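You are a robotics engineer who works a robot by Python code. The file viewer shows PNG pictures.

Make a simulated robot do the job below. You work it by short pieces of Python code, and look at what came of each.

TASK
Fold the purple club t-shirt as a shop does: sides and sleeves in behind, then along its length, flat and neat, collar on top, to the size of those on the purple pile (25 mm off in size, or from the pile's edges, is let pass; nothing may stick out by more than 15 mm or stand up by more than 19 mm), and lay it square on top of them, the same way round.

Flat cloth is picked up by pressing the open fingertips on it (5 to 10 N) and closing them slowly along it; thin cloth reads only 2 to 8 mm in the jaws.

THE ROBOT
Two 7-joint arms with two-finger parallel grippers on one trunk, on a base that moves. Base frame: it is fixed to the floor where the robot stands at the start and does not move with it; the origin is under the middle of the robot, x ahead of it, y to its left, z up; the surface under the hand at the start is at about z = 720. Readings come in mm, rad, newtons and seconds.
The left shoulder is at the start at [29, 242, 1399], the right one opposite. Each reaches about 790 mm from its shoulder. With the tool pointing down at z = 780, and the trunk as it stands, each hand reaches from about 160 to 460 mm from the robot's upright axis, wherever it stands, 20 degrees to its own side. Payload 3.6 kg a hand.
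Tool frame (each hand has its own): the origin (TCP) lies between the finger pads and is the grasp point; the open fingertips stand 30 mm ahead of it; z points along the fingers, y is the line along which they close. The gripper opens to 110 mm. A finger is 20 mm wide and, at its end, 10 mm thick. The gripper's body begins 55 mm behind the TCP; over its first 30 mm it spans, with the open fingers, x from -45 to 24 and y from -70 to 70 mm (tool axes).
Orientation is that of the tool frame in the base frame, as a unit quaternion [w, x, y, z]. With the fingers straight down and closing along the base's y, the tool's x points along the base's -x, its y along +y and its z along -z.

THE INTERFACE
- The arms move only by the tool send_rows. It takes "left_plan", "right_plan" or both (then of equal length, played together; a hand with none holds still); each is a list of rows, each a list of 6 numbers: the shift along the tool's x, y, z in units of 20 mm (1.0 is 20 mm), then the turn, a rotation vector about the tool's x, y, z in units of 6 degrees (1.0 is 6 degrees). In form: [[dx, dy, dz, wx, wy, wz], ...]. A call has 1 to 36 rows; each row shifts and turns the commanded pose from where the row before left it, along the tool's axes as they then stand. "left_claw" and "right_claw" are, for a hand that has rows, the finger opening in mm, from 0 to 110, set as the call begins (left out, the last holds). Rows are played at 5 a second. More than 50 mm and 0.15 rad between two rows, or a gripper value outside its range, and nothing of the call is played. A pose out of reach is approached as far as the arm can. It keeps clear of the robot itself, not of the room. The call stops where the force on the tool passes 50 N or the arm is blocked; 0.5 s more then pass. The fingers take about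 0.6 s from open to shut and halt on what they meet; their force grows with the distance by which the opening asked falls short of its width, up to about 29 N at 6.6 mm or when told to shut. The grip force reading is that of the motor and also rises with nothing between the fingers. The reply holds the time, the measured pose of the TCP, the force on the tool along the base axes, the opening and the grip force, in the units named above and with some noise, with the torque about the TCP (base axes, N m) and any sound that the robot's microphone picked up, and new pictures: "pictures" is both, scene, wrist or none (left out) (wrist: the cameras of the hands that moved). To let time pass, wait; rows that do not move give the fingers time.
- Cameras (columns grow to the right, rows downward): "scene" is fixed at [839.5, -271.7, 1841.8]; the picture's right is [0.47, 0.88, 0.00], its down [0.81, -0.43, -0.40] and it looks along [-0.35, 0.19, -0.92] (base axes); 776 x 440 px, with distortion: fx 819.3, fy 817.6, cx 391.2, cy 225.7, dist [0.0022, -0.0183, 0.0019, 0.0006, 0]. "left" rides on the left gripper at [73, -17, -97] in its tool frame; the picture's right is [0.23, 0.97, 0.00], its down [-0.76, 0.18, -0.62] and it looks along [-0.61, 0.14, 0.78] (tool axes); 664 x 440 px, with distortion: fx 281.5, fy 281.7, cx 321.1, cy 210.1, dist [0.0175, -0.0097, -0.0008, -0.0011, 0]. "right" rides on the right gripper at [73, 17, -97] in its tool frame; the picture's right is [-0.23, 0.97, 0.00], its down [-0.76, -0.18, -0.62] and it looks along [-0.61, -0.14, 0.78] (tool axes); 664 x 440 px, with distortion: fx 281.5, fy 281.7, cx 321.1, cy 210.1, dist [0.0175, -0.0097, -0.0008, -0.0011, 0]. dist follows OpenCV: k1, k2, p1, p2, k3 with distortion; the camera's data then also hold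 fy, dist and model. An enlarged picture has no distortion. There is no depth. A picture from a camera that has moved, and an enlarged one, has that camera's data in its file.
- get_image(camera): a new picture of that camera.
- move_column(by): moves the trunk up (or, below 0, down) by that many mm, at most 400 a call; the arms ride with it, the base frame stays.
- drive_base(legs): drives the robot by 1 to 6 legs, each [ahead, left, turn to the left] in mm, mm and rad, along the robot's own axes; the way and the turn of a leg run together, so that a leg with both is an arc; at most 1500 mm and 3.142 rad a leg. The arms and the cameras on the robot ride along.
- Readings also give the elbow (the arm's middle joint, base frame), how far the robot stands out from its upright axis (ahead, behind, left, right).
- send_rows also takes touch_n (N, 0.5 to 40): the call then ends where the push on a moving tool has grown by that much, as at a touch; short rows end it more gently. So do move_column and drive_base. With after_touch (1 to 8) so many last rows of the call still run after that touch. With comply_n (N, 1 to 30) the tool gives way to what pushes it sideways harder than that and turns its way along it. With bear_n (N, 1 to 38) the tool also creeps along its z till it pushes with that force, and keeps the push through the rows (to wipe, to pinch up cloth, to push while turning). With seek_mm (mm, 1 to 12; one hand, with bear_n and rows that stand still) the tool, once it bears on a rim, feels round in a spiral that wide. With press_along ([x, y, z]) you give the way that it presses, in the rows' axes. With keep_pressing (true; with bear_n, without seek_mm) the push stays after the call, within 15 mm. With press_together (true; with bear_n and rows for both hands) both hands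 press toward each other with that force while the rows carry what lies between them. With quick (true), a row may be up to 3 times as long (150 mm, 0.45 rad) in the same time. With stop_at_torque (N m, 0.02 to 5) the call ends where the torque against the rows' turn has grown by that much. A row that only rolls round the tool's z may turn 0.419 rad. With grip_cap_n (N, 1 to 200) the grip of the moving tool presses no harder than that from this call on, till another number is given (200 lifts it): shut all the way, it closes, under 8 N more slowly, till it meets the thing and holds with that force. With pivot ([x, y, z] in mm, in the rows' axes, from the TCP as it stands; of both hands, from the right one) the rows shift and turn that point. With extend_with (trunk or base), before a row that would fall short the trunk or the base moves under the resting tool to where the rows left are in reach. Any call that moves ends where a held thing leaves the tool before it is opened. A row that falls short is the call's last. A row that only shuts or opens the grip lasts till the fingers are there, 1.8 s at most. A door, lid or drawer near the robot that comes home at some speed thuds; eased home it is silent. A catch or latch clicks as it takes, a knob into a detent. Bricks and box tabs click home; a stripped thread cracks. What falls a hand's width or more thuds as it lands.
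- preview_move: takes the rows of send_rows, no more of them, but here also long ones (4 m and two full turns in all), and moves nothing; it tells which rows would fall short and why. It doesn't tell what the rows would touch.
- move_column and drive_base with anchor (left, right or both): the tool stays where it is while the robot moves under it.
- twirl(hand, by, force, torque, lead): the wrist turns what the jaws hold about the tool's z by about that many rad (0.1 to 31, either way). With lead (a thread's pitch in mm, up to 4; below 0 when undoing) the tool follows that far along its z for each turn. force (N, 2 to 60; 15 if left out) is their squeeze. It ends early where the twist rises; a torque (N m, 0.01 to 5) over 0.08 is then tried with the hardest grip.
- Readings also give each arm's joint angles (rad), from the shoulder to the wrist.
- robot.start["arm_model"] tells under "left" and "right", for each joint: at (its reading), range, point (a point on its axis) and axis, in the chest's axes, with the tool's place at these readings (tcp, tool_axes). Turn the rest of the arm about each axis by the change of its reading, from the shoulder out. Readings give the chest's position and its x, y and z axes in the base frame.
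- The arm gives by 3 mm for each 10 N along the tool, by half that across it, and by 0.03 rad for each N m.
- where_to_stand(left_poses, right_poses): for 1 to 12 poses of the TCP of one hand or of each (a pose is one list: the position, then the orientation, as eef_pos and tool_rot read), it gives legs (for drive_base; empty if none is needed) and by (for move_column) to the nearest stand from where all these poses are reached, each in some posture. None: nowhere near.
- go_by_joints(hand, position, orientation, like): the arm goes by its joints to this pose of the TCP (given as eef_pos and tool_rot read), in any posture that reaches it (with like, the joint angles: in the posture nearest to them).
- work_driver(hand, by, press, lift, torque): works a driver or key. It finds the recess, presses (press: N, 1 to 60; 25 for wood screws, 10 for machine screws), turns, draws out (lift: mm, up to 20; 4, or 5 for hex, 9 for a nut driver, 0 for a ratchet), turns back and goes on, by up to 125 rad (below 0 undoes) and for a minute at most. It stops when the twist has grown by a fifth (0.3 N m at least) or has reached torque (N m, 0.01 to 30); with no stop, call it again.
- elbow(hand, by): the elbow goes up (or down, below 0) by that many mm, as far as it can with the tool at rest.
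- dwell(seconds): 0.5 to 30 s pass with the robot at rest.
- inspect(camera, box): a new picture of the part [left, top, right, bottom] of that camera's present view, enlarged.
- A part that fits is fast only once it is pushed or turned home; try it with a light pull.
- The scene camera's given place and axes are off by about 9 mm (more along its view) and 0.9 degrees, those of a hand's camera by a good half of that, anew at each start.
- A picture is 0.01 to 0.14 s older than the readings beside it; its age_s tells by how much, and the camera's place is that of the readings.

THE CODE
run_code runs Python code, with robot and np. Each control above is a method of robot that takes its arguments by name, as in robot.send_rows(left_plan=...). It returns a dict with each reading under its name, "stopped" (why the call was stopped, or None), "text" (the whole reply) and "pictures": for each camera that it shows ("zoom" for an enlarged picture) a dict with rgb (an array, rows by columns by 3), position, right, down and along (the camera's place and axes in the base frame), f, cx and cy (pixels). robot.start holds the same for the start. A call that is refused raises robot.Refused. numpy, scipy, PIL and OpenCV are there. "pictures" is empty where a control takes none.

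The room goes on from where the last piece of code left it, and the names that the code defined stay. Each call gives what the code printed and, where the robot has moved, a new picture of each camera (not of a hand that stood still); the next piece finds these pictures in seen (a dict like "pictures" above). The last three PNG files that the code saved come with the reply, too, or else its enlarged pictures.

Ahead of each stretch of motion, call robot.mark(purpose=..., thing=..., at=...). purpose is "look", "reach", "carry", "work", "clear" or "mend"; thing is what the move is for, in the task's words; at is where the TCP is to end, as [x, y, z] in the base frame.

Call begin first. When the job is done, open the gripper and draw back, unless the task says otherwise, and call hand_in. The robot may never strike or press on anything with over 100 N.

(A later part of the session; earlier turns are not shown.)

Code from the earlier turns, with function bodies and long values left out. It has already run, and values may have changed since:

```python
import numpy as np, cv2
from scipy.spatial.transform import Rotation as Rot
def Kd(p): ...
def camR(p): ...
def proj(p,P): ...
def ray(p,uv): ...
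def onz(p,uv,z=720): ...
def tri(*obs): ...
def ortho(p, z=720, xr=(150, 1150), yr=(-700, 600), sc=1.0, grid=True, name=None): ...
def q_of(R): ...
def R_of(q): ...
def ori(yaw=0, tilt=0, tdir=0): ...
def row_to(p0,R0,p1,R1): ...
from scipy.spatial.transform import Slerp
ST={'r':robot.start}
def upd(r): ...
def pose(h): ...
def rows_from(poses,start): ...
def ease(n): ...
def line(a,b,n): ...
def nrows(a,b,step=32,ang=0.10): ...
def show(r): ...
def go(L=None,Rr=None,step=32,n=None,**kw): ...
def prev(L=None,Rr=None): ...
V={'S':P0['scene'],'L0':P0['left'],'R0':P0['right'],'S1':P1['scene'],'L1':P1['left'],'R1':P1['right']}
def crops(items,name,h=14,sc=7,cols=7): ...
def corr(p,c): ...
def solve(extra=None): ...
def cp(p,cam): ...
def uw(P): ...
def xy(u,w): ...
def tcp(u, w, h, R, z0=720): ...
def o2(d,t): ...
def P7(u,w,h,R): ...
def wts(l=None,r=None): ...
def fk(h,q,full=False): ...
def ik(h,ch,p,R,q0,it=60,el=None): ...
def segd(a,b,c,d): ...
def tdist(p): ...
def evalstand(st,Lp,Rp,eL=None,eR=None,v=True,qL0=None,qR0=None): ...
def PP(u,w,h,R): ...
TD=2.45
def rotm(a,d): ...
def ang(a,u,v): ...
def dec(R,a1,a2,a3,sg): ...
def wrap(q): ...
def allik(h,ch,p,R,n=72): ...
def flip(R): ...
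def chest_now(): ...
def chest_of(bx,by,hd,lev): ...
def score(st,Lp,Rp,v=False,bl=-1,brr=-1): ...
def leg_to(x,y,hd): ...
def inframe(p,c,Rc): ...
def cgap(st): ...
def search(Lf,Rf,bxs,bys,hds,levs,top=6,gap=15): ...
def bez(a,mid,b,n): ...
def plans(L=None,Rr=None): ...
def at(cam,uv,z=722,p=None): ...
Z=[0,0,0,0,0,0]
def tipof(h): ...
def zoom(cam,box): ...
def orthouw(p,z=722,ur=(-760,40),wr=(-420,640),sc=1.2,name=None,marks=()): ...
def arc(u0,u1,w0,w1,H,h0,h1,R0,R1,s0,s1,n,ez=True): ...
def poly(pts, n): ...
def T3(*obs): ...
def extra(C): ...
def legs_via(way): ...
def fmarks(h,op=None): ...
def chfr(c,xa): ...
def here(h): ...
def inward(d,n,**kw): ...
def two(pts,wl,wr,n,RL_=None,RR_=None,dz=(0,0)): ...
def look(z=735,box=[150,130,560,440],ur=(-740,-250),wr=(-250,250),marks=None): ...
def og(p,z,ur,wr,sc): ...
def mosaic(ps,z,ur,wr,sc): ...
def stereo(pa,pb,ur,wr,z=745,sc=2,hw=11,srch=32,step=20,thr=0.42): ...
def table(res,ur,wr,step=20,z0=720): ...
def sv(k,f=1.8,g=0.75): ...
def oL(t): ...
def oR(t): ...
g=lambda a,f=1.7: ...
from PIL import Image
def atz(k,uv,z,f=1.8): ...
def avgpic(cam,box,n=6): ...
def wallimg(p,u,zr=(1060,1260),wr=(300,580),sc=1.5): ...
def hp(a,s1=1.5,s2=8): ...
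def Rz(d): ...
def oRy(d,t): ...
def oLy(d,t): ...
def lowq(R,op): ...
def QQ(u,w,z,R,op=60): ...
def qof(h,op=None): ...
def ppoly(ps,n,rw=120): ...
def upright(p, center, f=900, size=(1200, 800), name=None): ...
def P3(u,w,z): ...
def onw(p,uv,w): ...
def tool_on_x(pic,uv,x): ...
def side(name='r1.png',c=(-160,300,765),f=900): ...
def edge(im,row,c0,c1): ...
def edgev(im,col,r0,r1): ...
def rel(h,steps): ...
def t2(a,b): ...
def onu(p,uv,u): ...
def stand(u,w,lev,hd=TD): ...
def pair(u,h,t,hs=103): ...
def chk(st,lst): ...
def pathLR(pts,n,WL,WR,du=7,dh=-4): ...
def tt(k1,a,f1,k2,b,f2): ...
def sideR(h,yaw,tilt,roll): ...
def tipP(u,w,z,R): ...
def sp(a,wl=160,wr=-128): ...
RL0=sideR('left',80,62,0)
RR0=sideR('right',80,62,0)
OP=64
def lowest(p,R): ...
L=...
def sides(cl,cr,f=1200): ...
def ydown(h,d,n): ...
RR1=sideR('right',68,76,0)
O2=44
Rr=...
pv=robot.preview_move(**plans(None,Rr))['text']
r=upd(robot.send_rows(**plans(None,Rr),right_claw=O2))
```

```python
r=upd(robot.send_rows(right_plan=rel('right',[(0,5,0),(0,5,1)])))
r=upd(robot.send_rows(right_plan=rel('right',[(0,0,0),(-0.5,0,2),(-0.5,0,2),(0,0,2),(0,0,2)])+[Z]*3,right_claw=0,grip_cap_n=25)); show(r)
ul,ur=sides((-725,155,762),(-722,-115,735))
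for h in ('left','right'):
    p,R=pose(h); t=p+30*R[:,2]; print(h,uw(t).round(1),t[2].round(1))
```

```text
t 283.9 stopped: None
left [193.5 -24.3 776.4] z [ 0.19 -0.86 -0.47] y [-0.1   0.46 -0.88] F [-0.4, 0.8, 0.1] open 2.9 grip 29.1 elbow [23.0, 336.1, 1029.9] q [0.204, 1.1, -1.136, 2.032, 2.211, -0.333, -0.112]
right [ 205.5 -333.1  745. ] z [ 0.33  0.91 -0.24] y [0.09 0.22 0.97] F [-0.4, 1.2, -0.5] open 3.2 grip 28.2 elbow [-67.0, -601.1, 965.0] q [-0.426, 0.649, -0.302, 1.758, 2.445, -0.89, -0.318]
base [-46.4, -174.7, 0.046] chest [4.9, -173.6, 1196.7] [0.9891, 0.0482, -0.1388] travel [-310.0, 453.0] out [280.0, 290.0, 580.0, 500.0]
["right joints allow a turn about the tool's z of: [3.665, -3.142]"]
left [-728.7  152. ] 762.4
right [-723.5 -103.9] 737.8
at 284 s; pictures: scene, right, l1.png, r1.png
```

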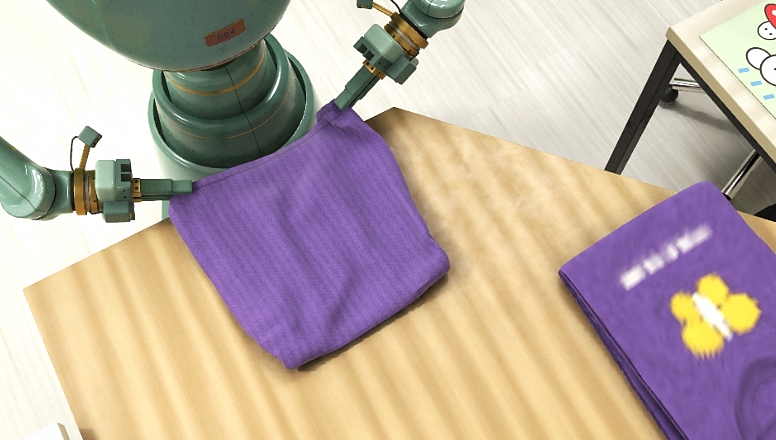

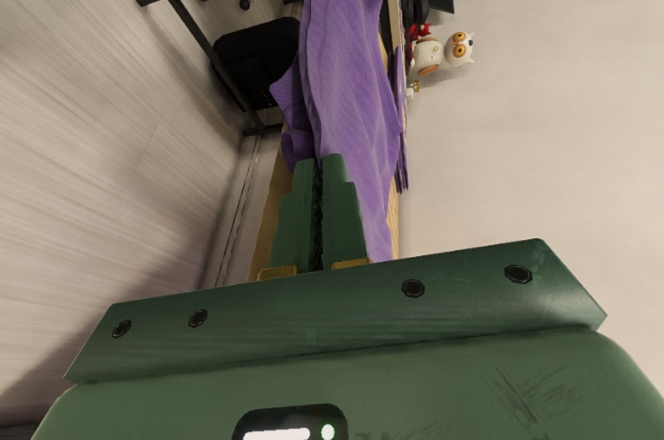

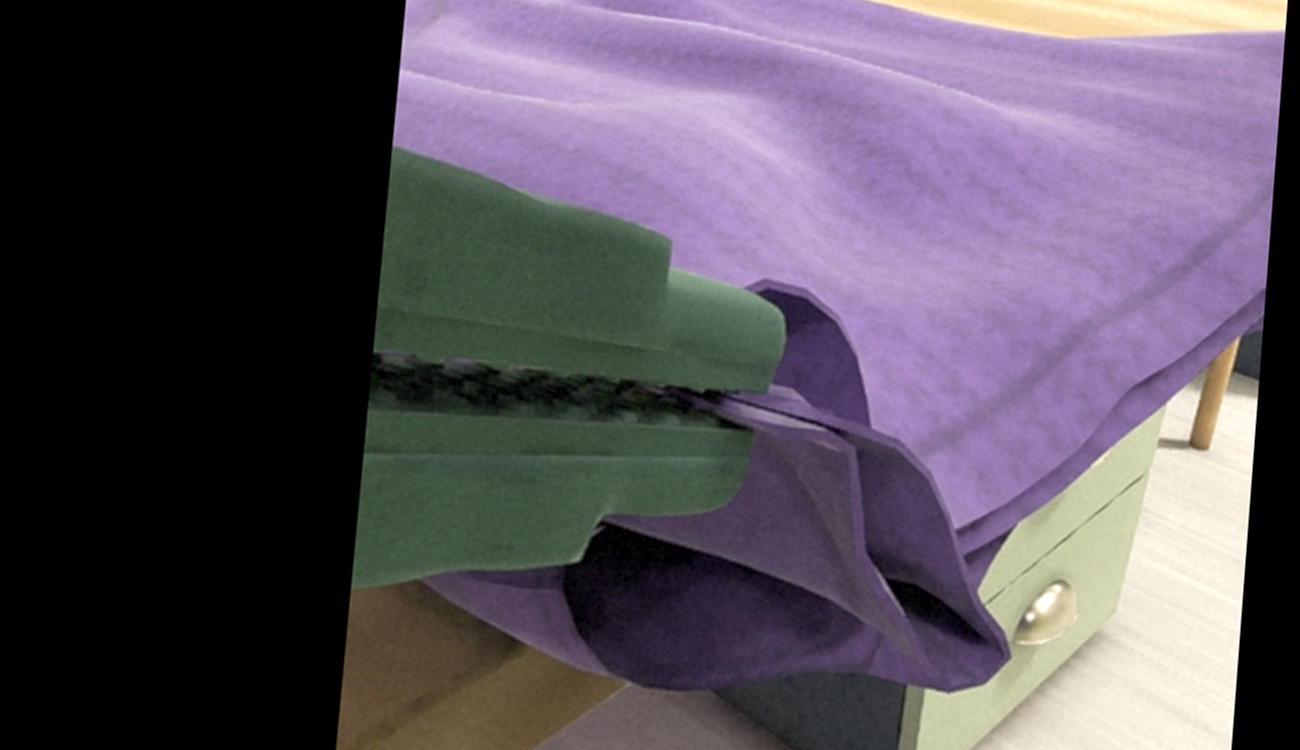

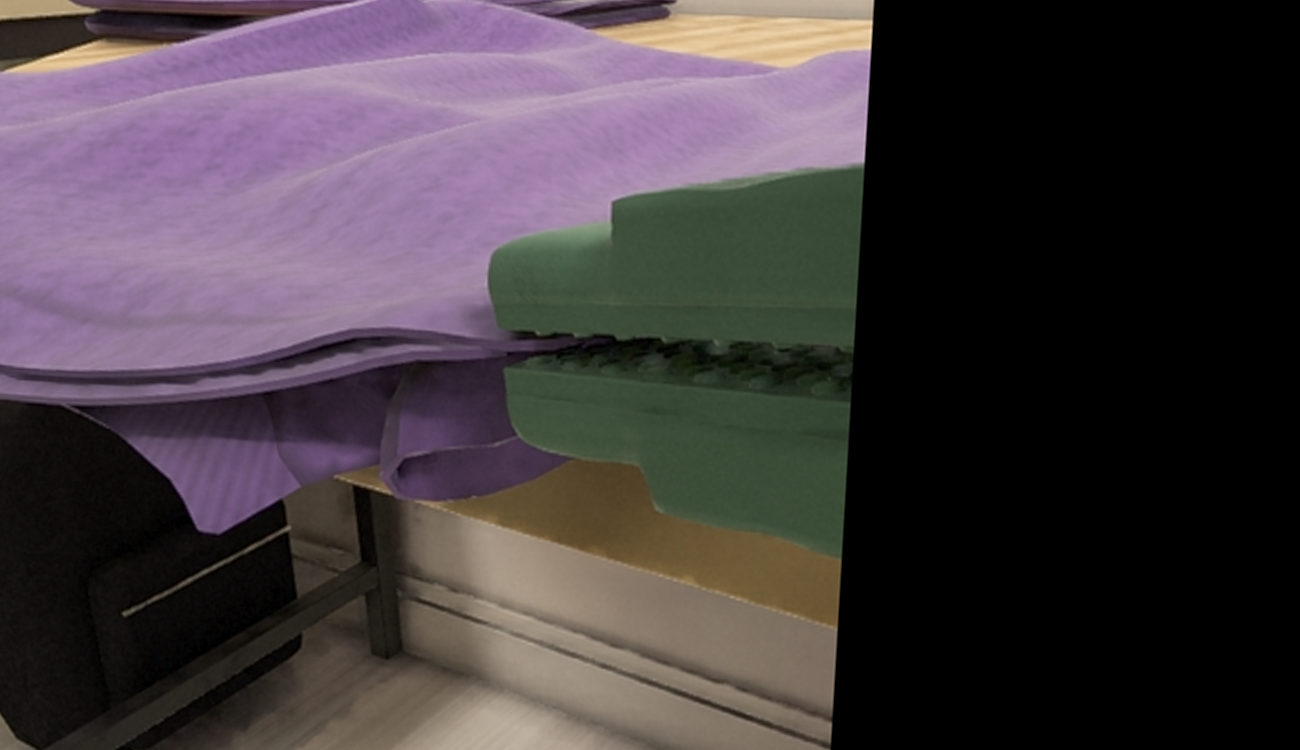

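```python
for lev in (-330,-380,-430,-480):
    # nearest stand with a chest gap of 55
    for su in range(-1020,-880,2):
        if cgap(stand(su,30,lev))<55: break
    st=stand(su,30,lev); ch=chest_of(*st); out=[]
    for t in (0,8):
        for u in range(-150,-400,-4):
            s=allik('left',ch,*PP(u,30+80,0,oL(t)))
            if s is not None and s['D']<592: out.append((t,u)); break
    print(lev,su,out)
print(ST['r']['stands out'], ST['r']['chest position'])
```

```text
-330 -918 [(0, -246), (8, -218)]
-380 -936 [(0, -238), (8, -206)]
-430 -962 [(0, -238), (8, -206)]
-480 -994 [(0, -246), (8, -218)]
[280.0, 290.0, 580.0, 500.0] [4.9, -173.6, 1196.7]
at 284 s; pictures: none, as the robot has not moved
```

```python
def tiph(h):
    p,R=pose(h); t=p+30*R[:,2]; return np.r_[uw(t),t[2]].round(1)
def sidepath(seq,n,wl,wr,du=4):
    L=ppoly([pose('left')]+[tipP(a[0],wl+a[5],a[1],sideR('left',*a[2:5])) for a in seq],n,rw=60)
    Rr=ppoly([pose('right')]+[tipP(a[0]+du,wr-a[5],a[1],sideR('right',*a[2:5])) for a in seq],n,rw=60)
    return L,Rr
seq=[(-708,795,78,66,18,-8),(-625,868,80,64,55,0),(-510,915,80,62,85,0),(-420,915,78,62,100,0)]
L,Rr=sidepath(seq,22,166,-116)
pv=robot.preview_move(**plans(L,Rr))['text']; print(pv); assert pv.startswith('every')
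robot.mark(purpose='mend',thing='hem of the purple club t-shirt, turned back to lay its flaps open',at=[float(x) for x in tipP(-218,166,742,RL0)[0]])
r=upd(robot.send_rows(**plans(L,Rr))); show(r); print(tiph('left'),tiph('right'))
zs=look(z=735,box=[130,80,540,400],ur=(-800,-350),wr=(-200,250),marks=[[(-712,-200),(-712,234)]])
```

```text
every row is in reach
t 288.9 stopped: None
left [500.1   3.4 927.9] z [ 0.22 -0.86 -0.47] y [-0.93 -0.33  0.15] F [-0.3, 0.9, -0.3] open 2.9 grip 29.0 elbow [207.0, 290.9, 1090.0] q [1.21, 0.836, -1.379, 1.445, 2.585, -0.874, 2.173]
right [ 517.8 -330.4  930.3] z [ 0.15  0.87 -0.47] y [ 0.96 -0.25 -0.15] F [-0.2, 1.5, -0.3] open 3.0 grip 27.7 elbow [227.9, -616.9, 1052.8] q [0.977, 0.824, -0.995, 1.426, 2.409, -1.082, 2.327]
base [-46.4, -174.7, 0.046] chest [5.0, -173.6, 1197.5] [0.9892, 0.0482, -0.1384] travel [-310.0, 453.0] out [600.0, 290.0, 520.0, 530.0]
["left joints allow a turn about the tool's z of: [5.76, -1.047]", "right joints allow a turn about the tool's z of: [1.047, -5.76]"]
[-420.2  166.8  913.8] [-416.6 -115.7  916.3]
at 290 s; pictures: scene, right, left, o.png, z.png
```

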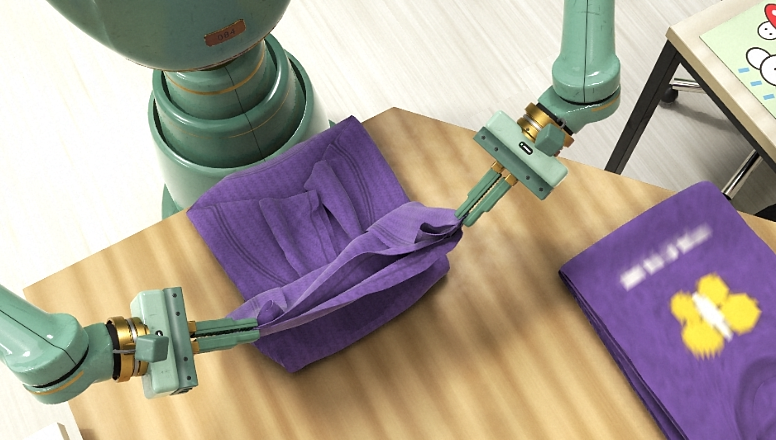

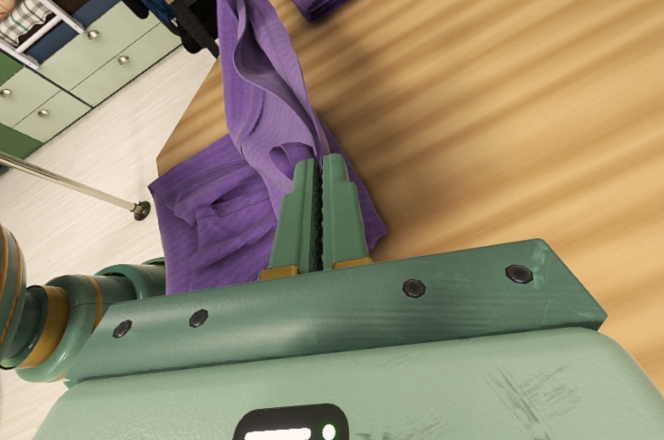

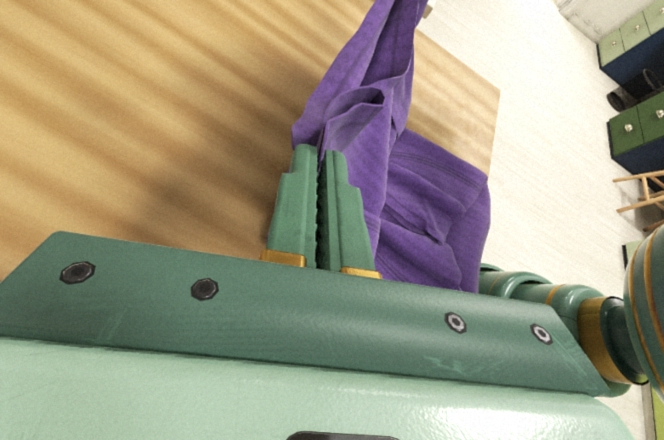

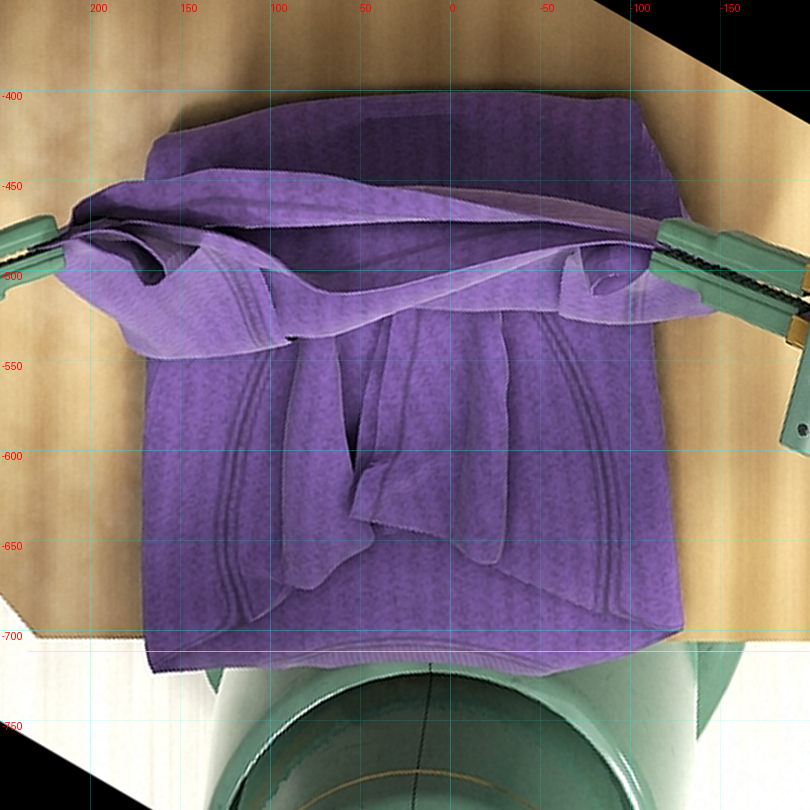

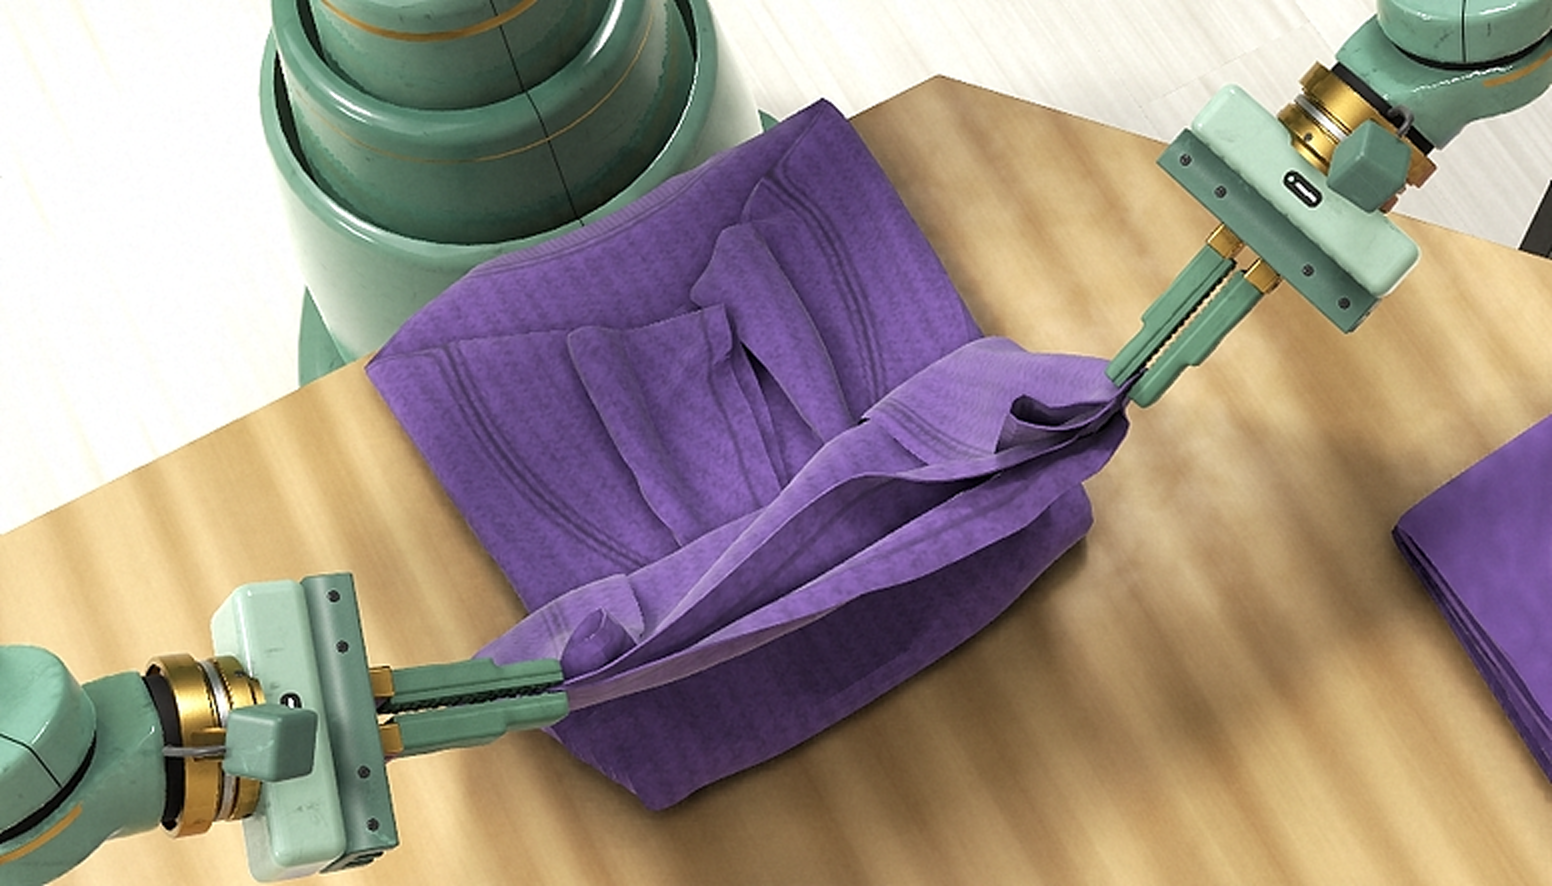

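```python
r=upd(robot.move_column(by=-165,anchor='both')); print(r['stopped'],r['chest position'],tiph('left'),tiph('right'))
lv=r['chest position'][2]-1399.2
print('gap now',cgap((*r['robot x, y, heading'][:2],np.degrees(r['robot x, y, heading'][2]),lv)))
r=upd(robot.drive_base(legs=[[38,0,0]],anchor='both')); show(r); print(tiph('left'),tiph('right'))
print('gap now',cgap((*r['robot x, y, heading'][:2],np.degrees(r['robot x, y, heading'][2]),r['chest position'][2]-1399.2)))
for rl in (150,135,120,105):
    seq=[(-345,880,76,60,(100+rl)/2,0),(-270,815,74,58,rl-5,0),(-218,748,72,56,rl,0)]
    L,Rr=sidepath(seq,14,166,-116); print(rl,robot.preview_move(**plans(L,Rr))['text'][:260])
```

```text
None [71.5, -170.3, 1029.8] [-418.6  167.7  914.3] [-415.8 -115.7  916.9]
gap now 100.88831295666765
t 294.9 stopped: None
left [499.9   4.1 928.1] z [ 0.22 -0.86 -0.47] y [-0.93 -0.33  0.15] F [-0.2, 0.7, -0.1] open 2.9 grip 29.3 elbow [241.9, 359.1, 999.8] q [1.682, 1.189, -1.34, 2.079, 2.414, -0.841, 2.751]
right [ 516.8 -330.3  931. ] z [ 0.15  0.87 -0.47] y [ 0.96 -0.24 -0.15] F [-0.4, 1.6, -0.5] open 3.0 grip 27.7 elbow [276.1, -685.1, 967.0] q [1.339, 1.197, -0.918, 2.056, 2.393, -1.035, 2.833]
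base [-5.4, -174.4, 0.047] chest [107.9, -168.5, 1030.1] [0.946, 0.0461, -0.321] travel [-144.0, 619.0] out [570.0, 310.0, 590.0, 600.0]
[-420.3  167.4  914.1] [-417.8 -115.6  916.8]
gap now 60.12286802709062
150 every row is in reach
135 every row is in reach
120 every row is in reach
105 every row is in reach
at 296 s; pictures: scene
```

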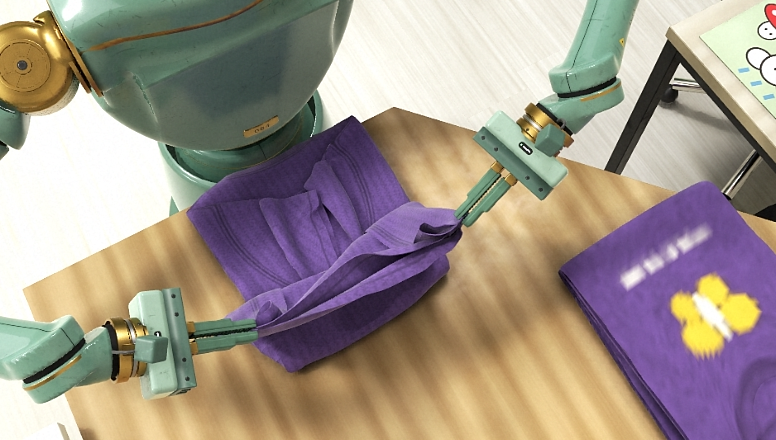

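```python
seq=[(-345,880,76,57,120,0),(-272,815,74,52,138,0),(-220,750,72,47,145,0)]
L,Rr=sidepath(seq,15,166,-116); print(lowest(*L[-1]),lowest(*Rr[-1]))
pv=robot.preview_move(**plans(L,Rr))['text']; print(pv); assert pv.startswith('every')
r=upd(robot.send_rows(**plans(L,Rr))); show(r); print(tiph('left'),tiph('right'))
zs=look(z=732,box=[150,90,600,440],ur=(-760,-150),wr=(-220,280),marks=[[(-712,-200),(-712,234)]])
```

```text
[[-254.0, 280.0, 747.0], [-260.0, 301.0, 768.0]] [[-250.0, -230.0, 747.0], [-256.0, -251.0, 768.0]]
every row is in reach
t 299.7 stopped: None
left [699.    5.7 768.6] z [ 0.26 -0.69 -0.68] y [-0.35 -0.72  0.6 ] F [-0.2, 0.5, 0.0] open 2.9 grip 29.1 elbow [390.1, 219.9, 996.9] q [1.84, 0.525, -1.946, 1.016, 2.845, -0.883, 3.014]
right [ 717.  -317.5  771. ] z [ 0.2   0.71 -0.68] y [ 0.4  -0.69 -0.6 ] F [-0.2, 0.7, -0.2] open 3.0 grip 27.4 elbow [419.9, -542.1, 993.0] q [1.82, 0.576, -1.899, 0.984, 2.838, -0.96, 3.026]
base [-5.5, -174.4, 0.047] chest [108.3, -168.5, 1030.0] [0.9458, 0.0461, -0.3215] travel [-144.0, 619.0] out [790.0, 310.0, 450.0, 460.0]
["left joints allow a turn about the tool's z of: [6.283, 0.0]", "right joints allow a turn about the tool's z of: [0.0, -6.283]"]
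[-220.1  165.5  748.3] [-216.  -116.3  750.6]
at 300 s; pictures: scene, right, left, o.png, z.png
```

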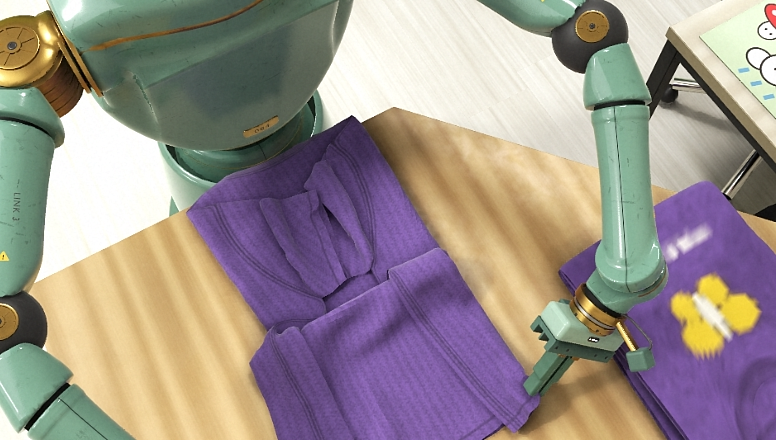

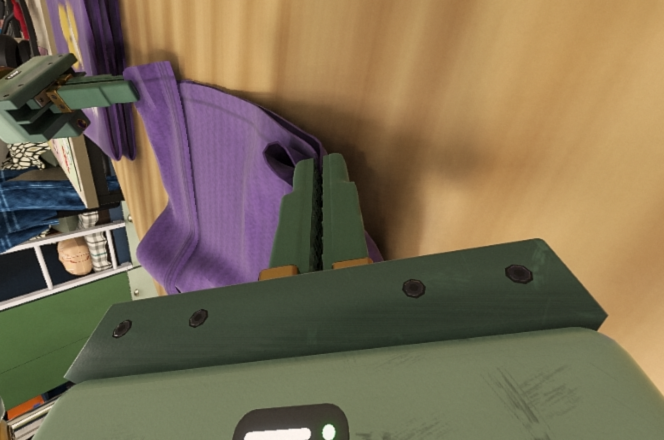

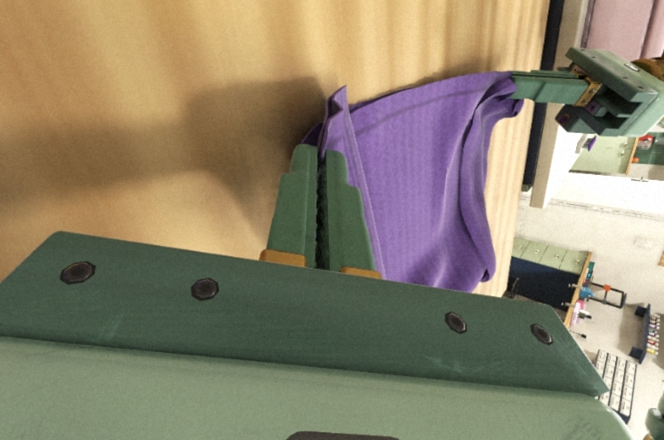

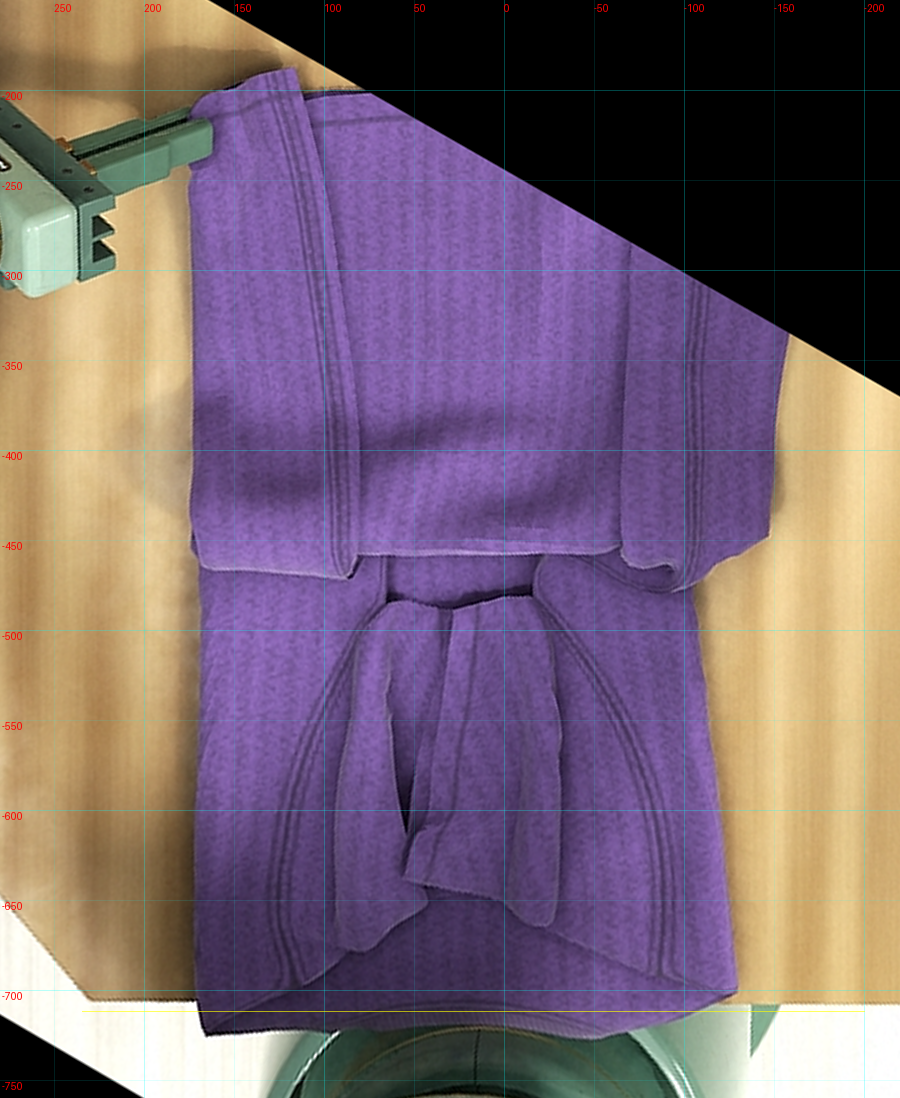

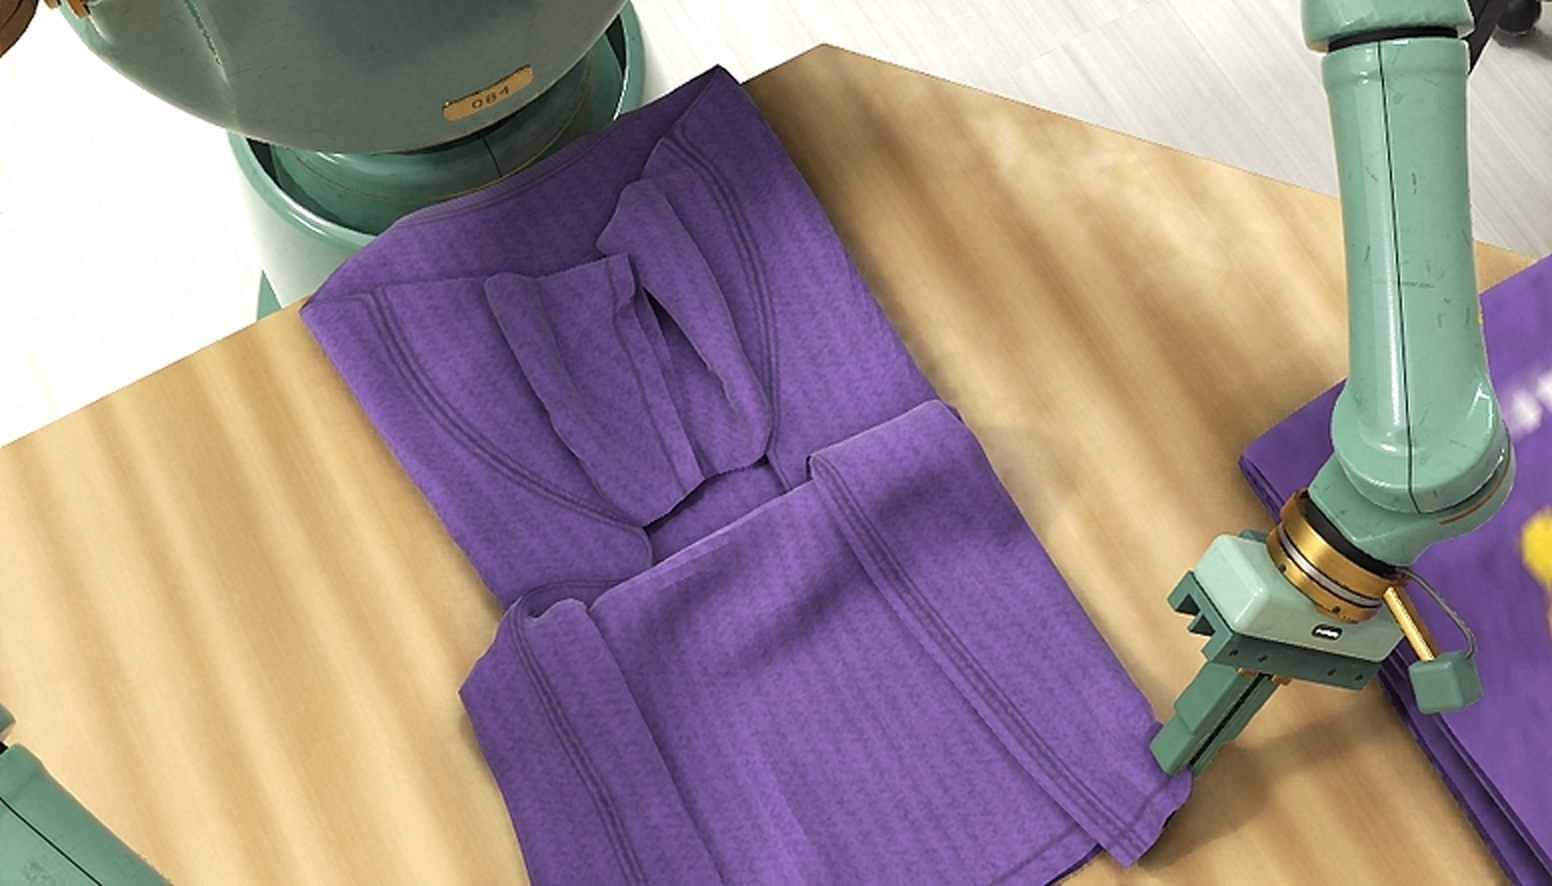

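```python
for yaw,tl,rl in ((55,55,125),(48,56,120),(42,58,110),(36,60,100)):
    seq=[(-165,775,(72+yaw)/2,(47+tl)/2,(145+rl)/2,0),(-88,752,yaw,tl,rl,0)]
    L,Rr=sidepath(seq,10,164,-116); print(yaw,lowest(*L[-1]),robot.preview_move(**plans(L,Rr))['text'][:300])
```

```text
55 [[-127.0, 275.0, 738.0], [-142.0, 295.0, 755.0]] left hand would fall short: row 7, 8, 9, 10 (row 7: the arm is stretched; short by 8.0 mm and 0.017 rad; the last pose is in reach with the trunk moved by -50.0 mm; with extend_with the robot looks for a place from which the rows are in reach)
right hand would fall short: row 7, 8, 9, 10 (row 7: the
48 [[-135.0, 273.0, 738.0], [-151.0, 291.0, 755.0]] left hand would fall short: row 9, 10 (row 9: the arm is stretched; short by 12.0 mm and 0.035 rad; the last pose is in reach with the trunk moved by -100.0 mm; with extend_with the robot looks for a place from which the rows are in reach)
right hand would fall short: row 8, 9, 10 (row 8: the arm is
42 [[-134.0, 273.0, 741.0], [-153.0, 290.0, 757.0]] every row is in reach
36 [[-134.0, 273.0, 746.0], [-155.0, 289.0, 761.0]] every row is in reach
at 300 s; pictures: scene
```

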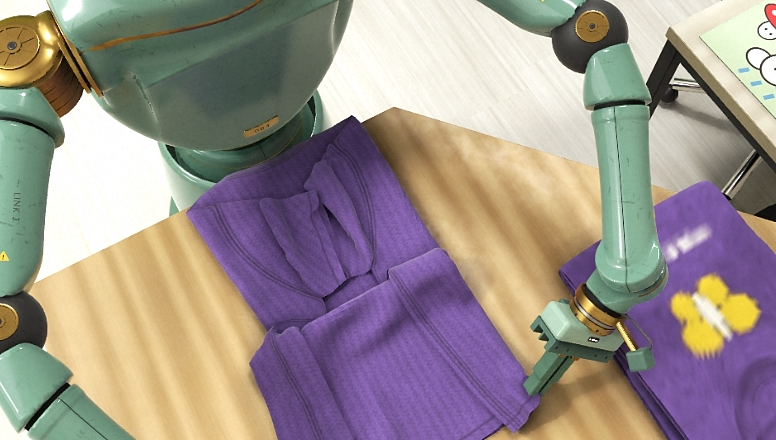

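```python
seq=[(-165,780,57,52,130,0),(-88,760,42,57,115,0)]
L,Rr=sidepath(seq,11,163,-116)
pv=robot.preview_move(**plans(L,Rr))['text']; print(pv); assert pv.startswith('every')
r=upd(robot.send_rows(**plans(L,Rr))); show(r); print(tiph('left'),tiph('right'))
zs=look(z=730,box=[150,90,600,440],ur=(-760,-150),wr=(-220,280),marks=[[(-712,-200),(-712,234)]])
```

```text
every row is in reach
t 302.6 stopped: None
left [819.2   4.5 776.6] z [ 0.65 -0.53 -0.55] y [-0.39 -0.85  0.36] F [0.1, 0.8, -0.1] open 2.7 grip 28.3 elbow [416.0, 122.0, 953.1] q [1.674, 0.201, -1.653, 0.41, 2.635, -0.668, 2.676]
right [ 836.6 -308.3  775.5] z [ 0.6   0.59 -0.54] y [ 0.47 -0.81 -0.35] F [-1.0, 0.9, -0.3] open 3.0 grip 28.0 elbow [441.0, -434.0, 949.0] q [1.649, 0.222, -1.546, 0.325, 2.648, -0.759, 2.59]
base [-5.5, -174.4, 0.047] chest [108.2, -168.3, 1030.4] [0.9459, 0.046, -0.3211] travel [-144.0, 619.0] out [870.0, 310.0, 340.0, 350.0]
["left joints allow a turn about the tool's z of: [5.76, -0.349]", "right joints allow a turn about the tool's z of: [0.349, -5.585]"]
[-88.2 163.5 760. ] [ -84.1 -116.3  759.2]
at 303 s; pictures: scene, right, left, o.png, z.png
```

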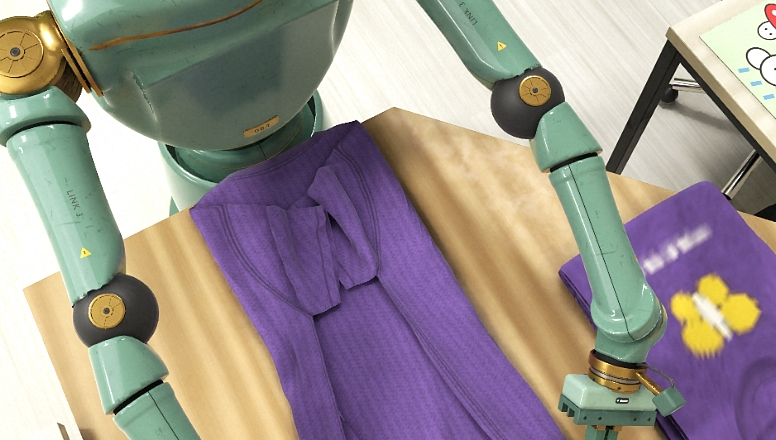

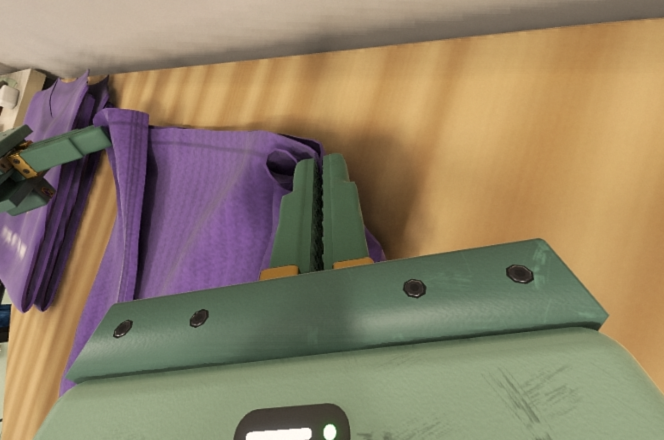

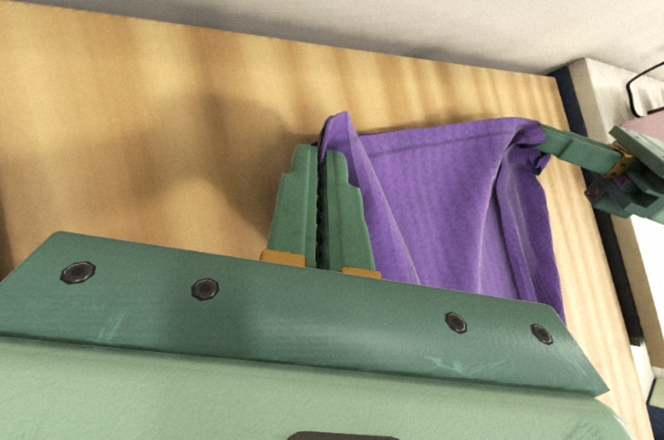

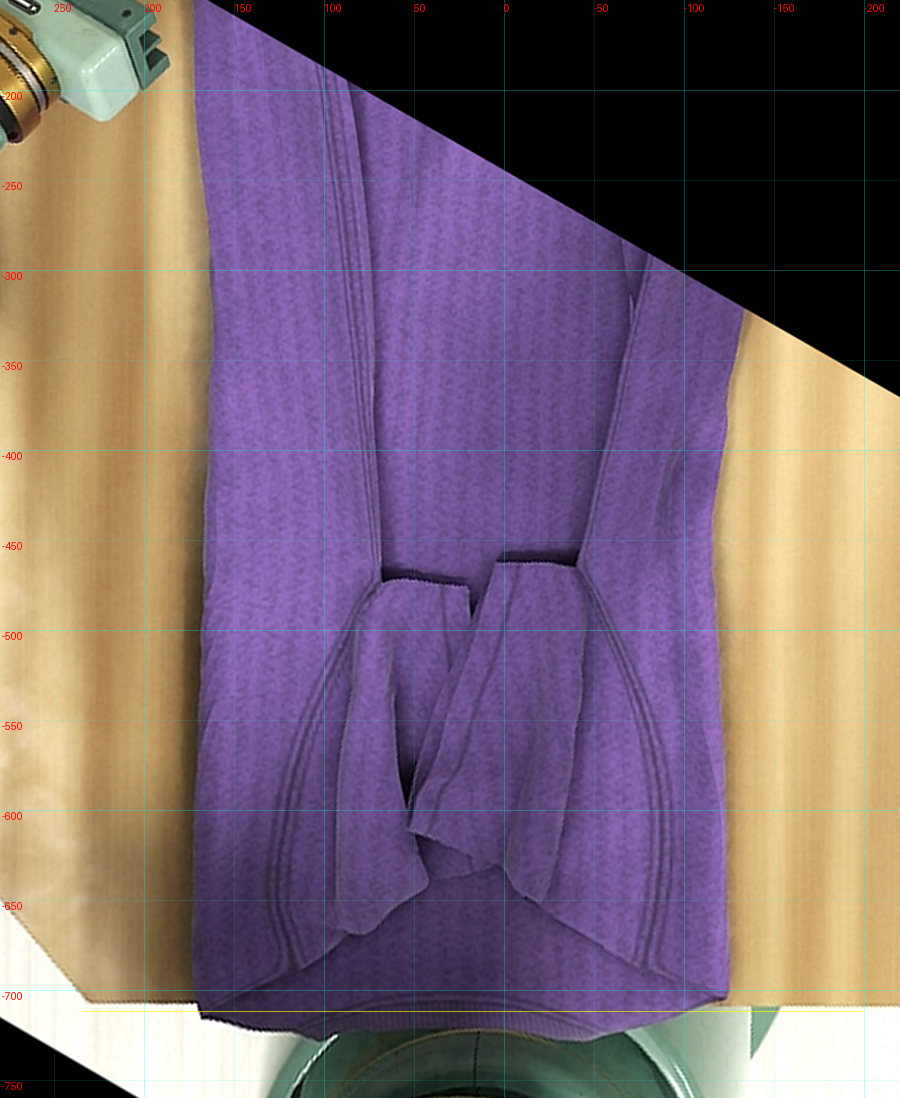

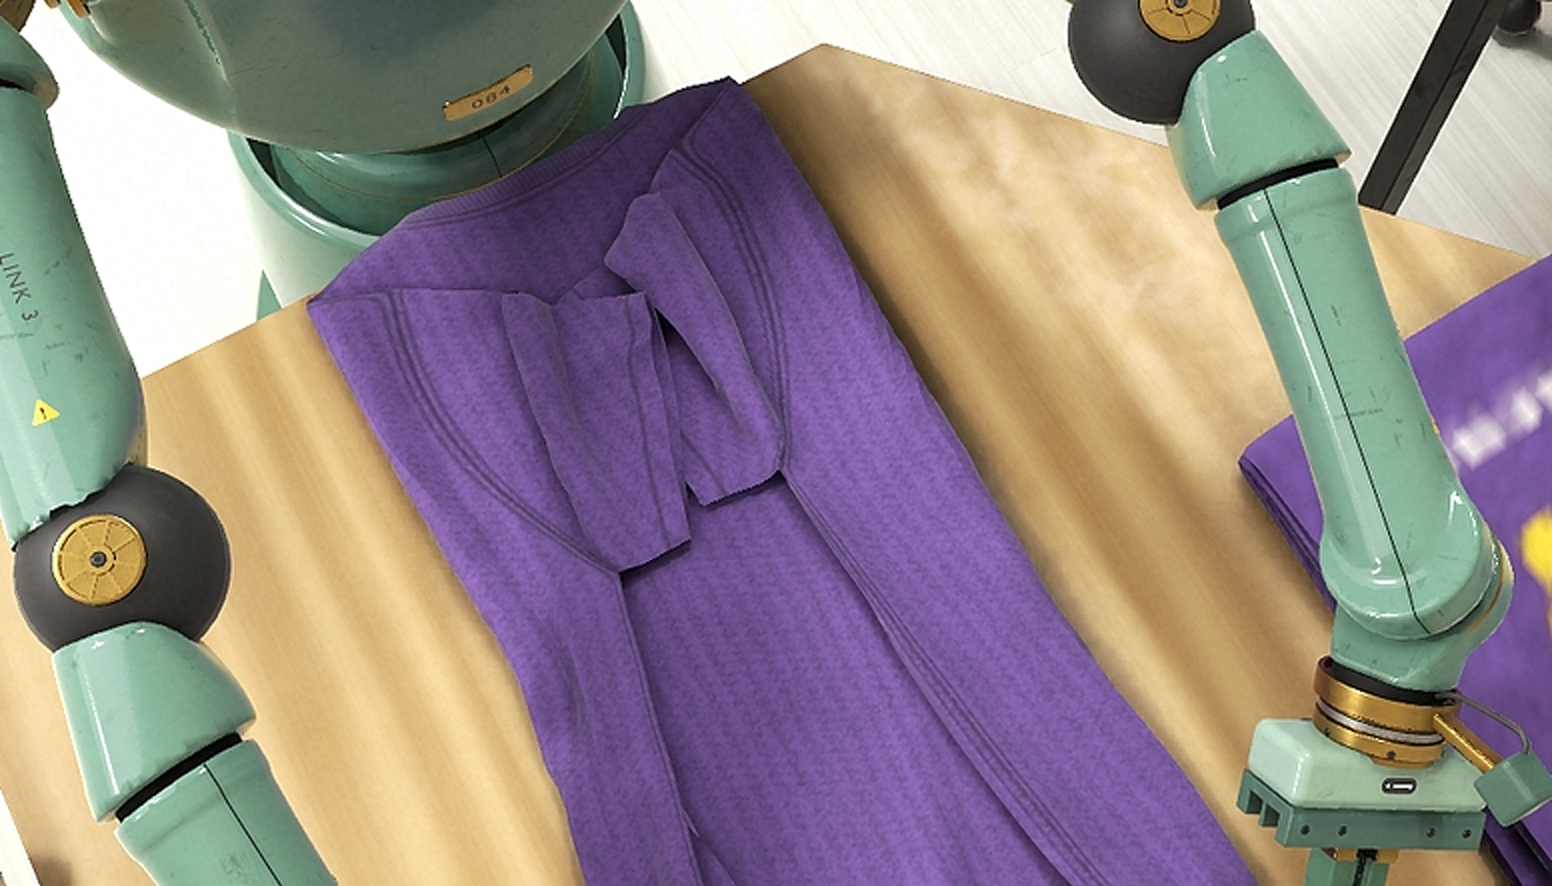

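```python
def oW(t,yaw=0): return ori(TD+yaw,t,TD+yaw)     # closing along w, camera toward the robot
def outp(h,d,dz=0): p,R=pose(h); return (p-d*R[:,2]+[0,0,dz],R)
def mid(h,R2,f,pt): return (pt,Slerp([0,1],Rot.from_matrix([pose(h)[1],R2]))(f).as_matrix())
RW=oW(40)
for h in ('left','right'): print(np.degrees(Rot.from_matrix(pose(h)[1].T@RW).as_rotvec()).round(0))
L=ppoly([pose('left'),outp('left',30,4),(P3(-165,185,850),sideR('left',35,48,60)),PP(-150,125,95,RW)],26,rw=90)
Rr=ppoly([pose('right'),outp('right',30,4),(P3(-165,-150,850),sideR('right',35,48,60)),PP(-146,-100,95,RW)],26,rw=90)
a=plans([pose('left')]*2+L,[pose('right')]*2+Rr); print(np.linalg.norm(np.array(a['left_plan'])[:,3:],axis=1).max()*6)
pv=robot.preview_move(**a)['text']; print(pv)
```

```text
[-13. -51. 169.]
[  14.  -51. -168.]
8.995056393195464
every row is in reach
at 303 s; pictures: scene
```

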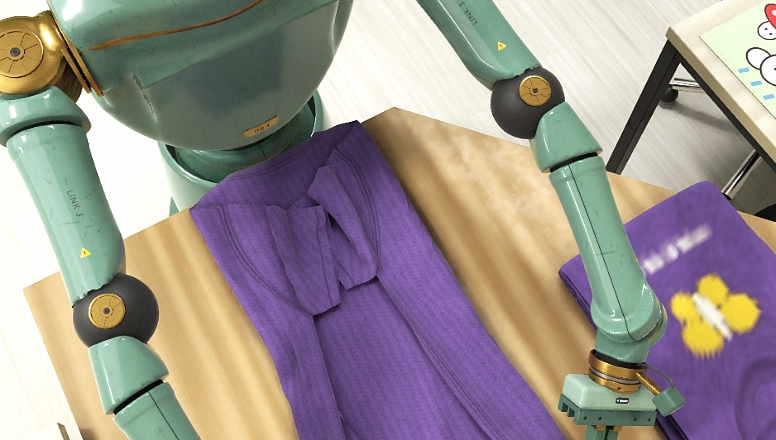

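```python
def oT(t,yaw=0): return ori(TD+180+yaw,t,TD+yaw)     # closing along w, camera on the far side
RW=oT(42)
L=ppoly([pose('left'),outp('left',28,3),(P3(-150,180,820),Slerp([0,1],Rot.from_matrix([pose('left')[1],RW]))(0.5).as_matrix()),PP(-150,140,85,RW)],13,rw=90)
Rr=ppoly([pose('right'),outp('right',28,3),(P3(-146,-135,820),Slerp([0,1],Rot.from_matrix([pose('right')[1],RW]))(0.5).as_matrix()),PP(-146,-100,85,RW)],13,rw=90)
a=plans([pose('left')]*2+L,[pose('right')]*2+Rr)
pv=robot.preview_move(**a)['text']; print(pv); assert pv.startswith('every')
robot.mark(purpose='mend',thing='side flaps of the purple club t-shirt',at=[float(x) for x in Rr[-1][0]])
r=upd(robot.send_rows(**a,left_claw=36,right_claw=36)); show(r)
V['l1']=zoom('left',[60,0,604,360]); V['r1']=zoom('right',[60,0,604,360])
A_=orthouw(V['l1'],z=728,ur=(-330,0),wr=(-200,240),sc=1.6); B_=orthouw(V['r1'],z=728,ur=(-330,0),wr=(-200,240),sc=1.6)
Image.fromarray(np.hstack([A_,B_])).save('o.png'); sv('l1',1.8); sv('r1',1.8)
```

```text
left hand would fall short: row 9, 10, 11, 12, 13, 14, 15 (row 9: joint 3, 5, 7 at its end (1 is at the shoulder); short by 6.0 mm and 0.052 rad; another posture of the arm reaches the last pose; with extend_with the robot looks for a place from which the rows are in reach)
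right hand would fall short: row 10, 11, 12, 13, 14, 15 (row 10: joint 2, 7 at its end (1 is at the shoulder); short by 4.0 mm and 0.017 rad; another posture of the arm reaches the last pose; with extend_with the robot looks for a place from which the rows are in reach)
Traceback (most recent call last):
  File "code154", line 6, in <module>
    pv=robot.preview_move(**a)['text']; print(pv); assert pv.startswith('every')
                                                          ~~~~~~~~~~~~~^^^^^^^^^
AssertionError
at 303 s; pictures: scene
```

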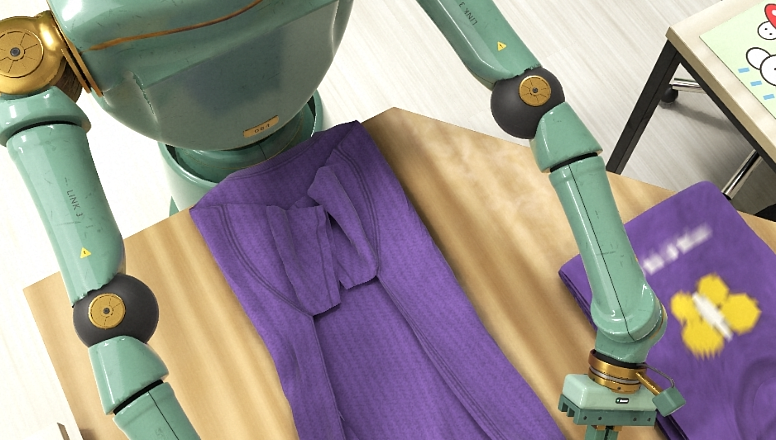

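```python
RW=oW(38)
L=ppoly([pose('left'),outp('left',30,4),(P3(-165,195,850),sideR('left',35,48,60)),PP(-150,145,90,RW)],29,rw=90)
Rr=ppoly([pose('right'),outp('right',30,4),(P3(-165,-155,850),sideR('right',35,48,60)),PP(-146,-100,90,RW)],29,rw=90)
a=plans([pose('left')]*2+L,[pose('right')]*2+Rr); print(np.linalg.norm(np.array(a['left_plan'])[:,3:],axis=1).max()*6)
pv=robot.preview_move(**a)['text']; print(pv); assert pv.startswith('every')
robot.mark(purpose='mend',thing='side flaps of the purple club t-shirt',at=[float(x) for x in Rr[-1][0]])
r=upd(robot.send_rows(**a,left_claw=36,right_claw=36)); show(r)
def both(z=728,ur=(-330,0),wr=(-200,240),box=[60,0,604,360]):
    V['l1']=zoom('left',box); V['r1']=zoom('right',box)
    A_=orthouw(V['l1'],z=z,ur=ur,wr=wr,sc=1.6,marks=fmarks('left')); B_=orthouw(V['r1'],z=z,ur=ur,wr=wr,sc=1.6,marks=fmarks('right'))
    sv('l1',1.8); sv('r1',1.8); Image.fromarray(np.hstack([A_,B_])).save('o.png')
both()
```

```text
8.054674171265301
every row is in reach
t 310.6 stopped: None
left [759.2 -33.3 840.5] z [ 0.61  0.03 -0.79] y [-0.04  1.    0.  ] F [0.3, 0.7, -0.2] open 35.7 grip 0.0 elbow [420.0, 131.1, 1068.0] q [2.087, 0.216, -2.058, 1.119, 1.604, -1.009, 1.372]
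right [ 773.9 -277.4  840.3] z [ 0.62  0.02 -0.79] y [-0.04  1.   -0.01] F [-0.2, -0.1, 0.3] open 36.2 grip 0.1 elbow [445.0, -469.9, 1052.0] q [2.026, 0.332, -1.93, 1.162, 1.517, -1.073, 1.337]
base [-5.5, -174.4, 0.047] chest [108.8, -168.6, 1029.2] [0.9454, 0.046, -0.3228] travel [-144.0, 619.0] out [800.0, 310.0, 360.0, 390.0]
["left joints allow a turn about the tool's z of: [4.363, -1.571]", "right joints allow a turn about the tool's z of: [1.571, -4.189]"]
at 311 s; pictures: scene, right, left, l1.png, r1.png, o.png
```

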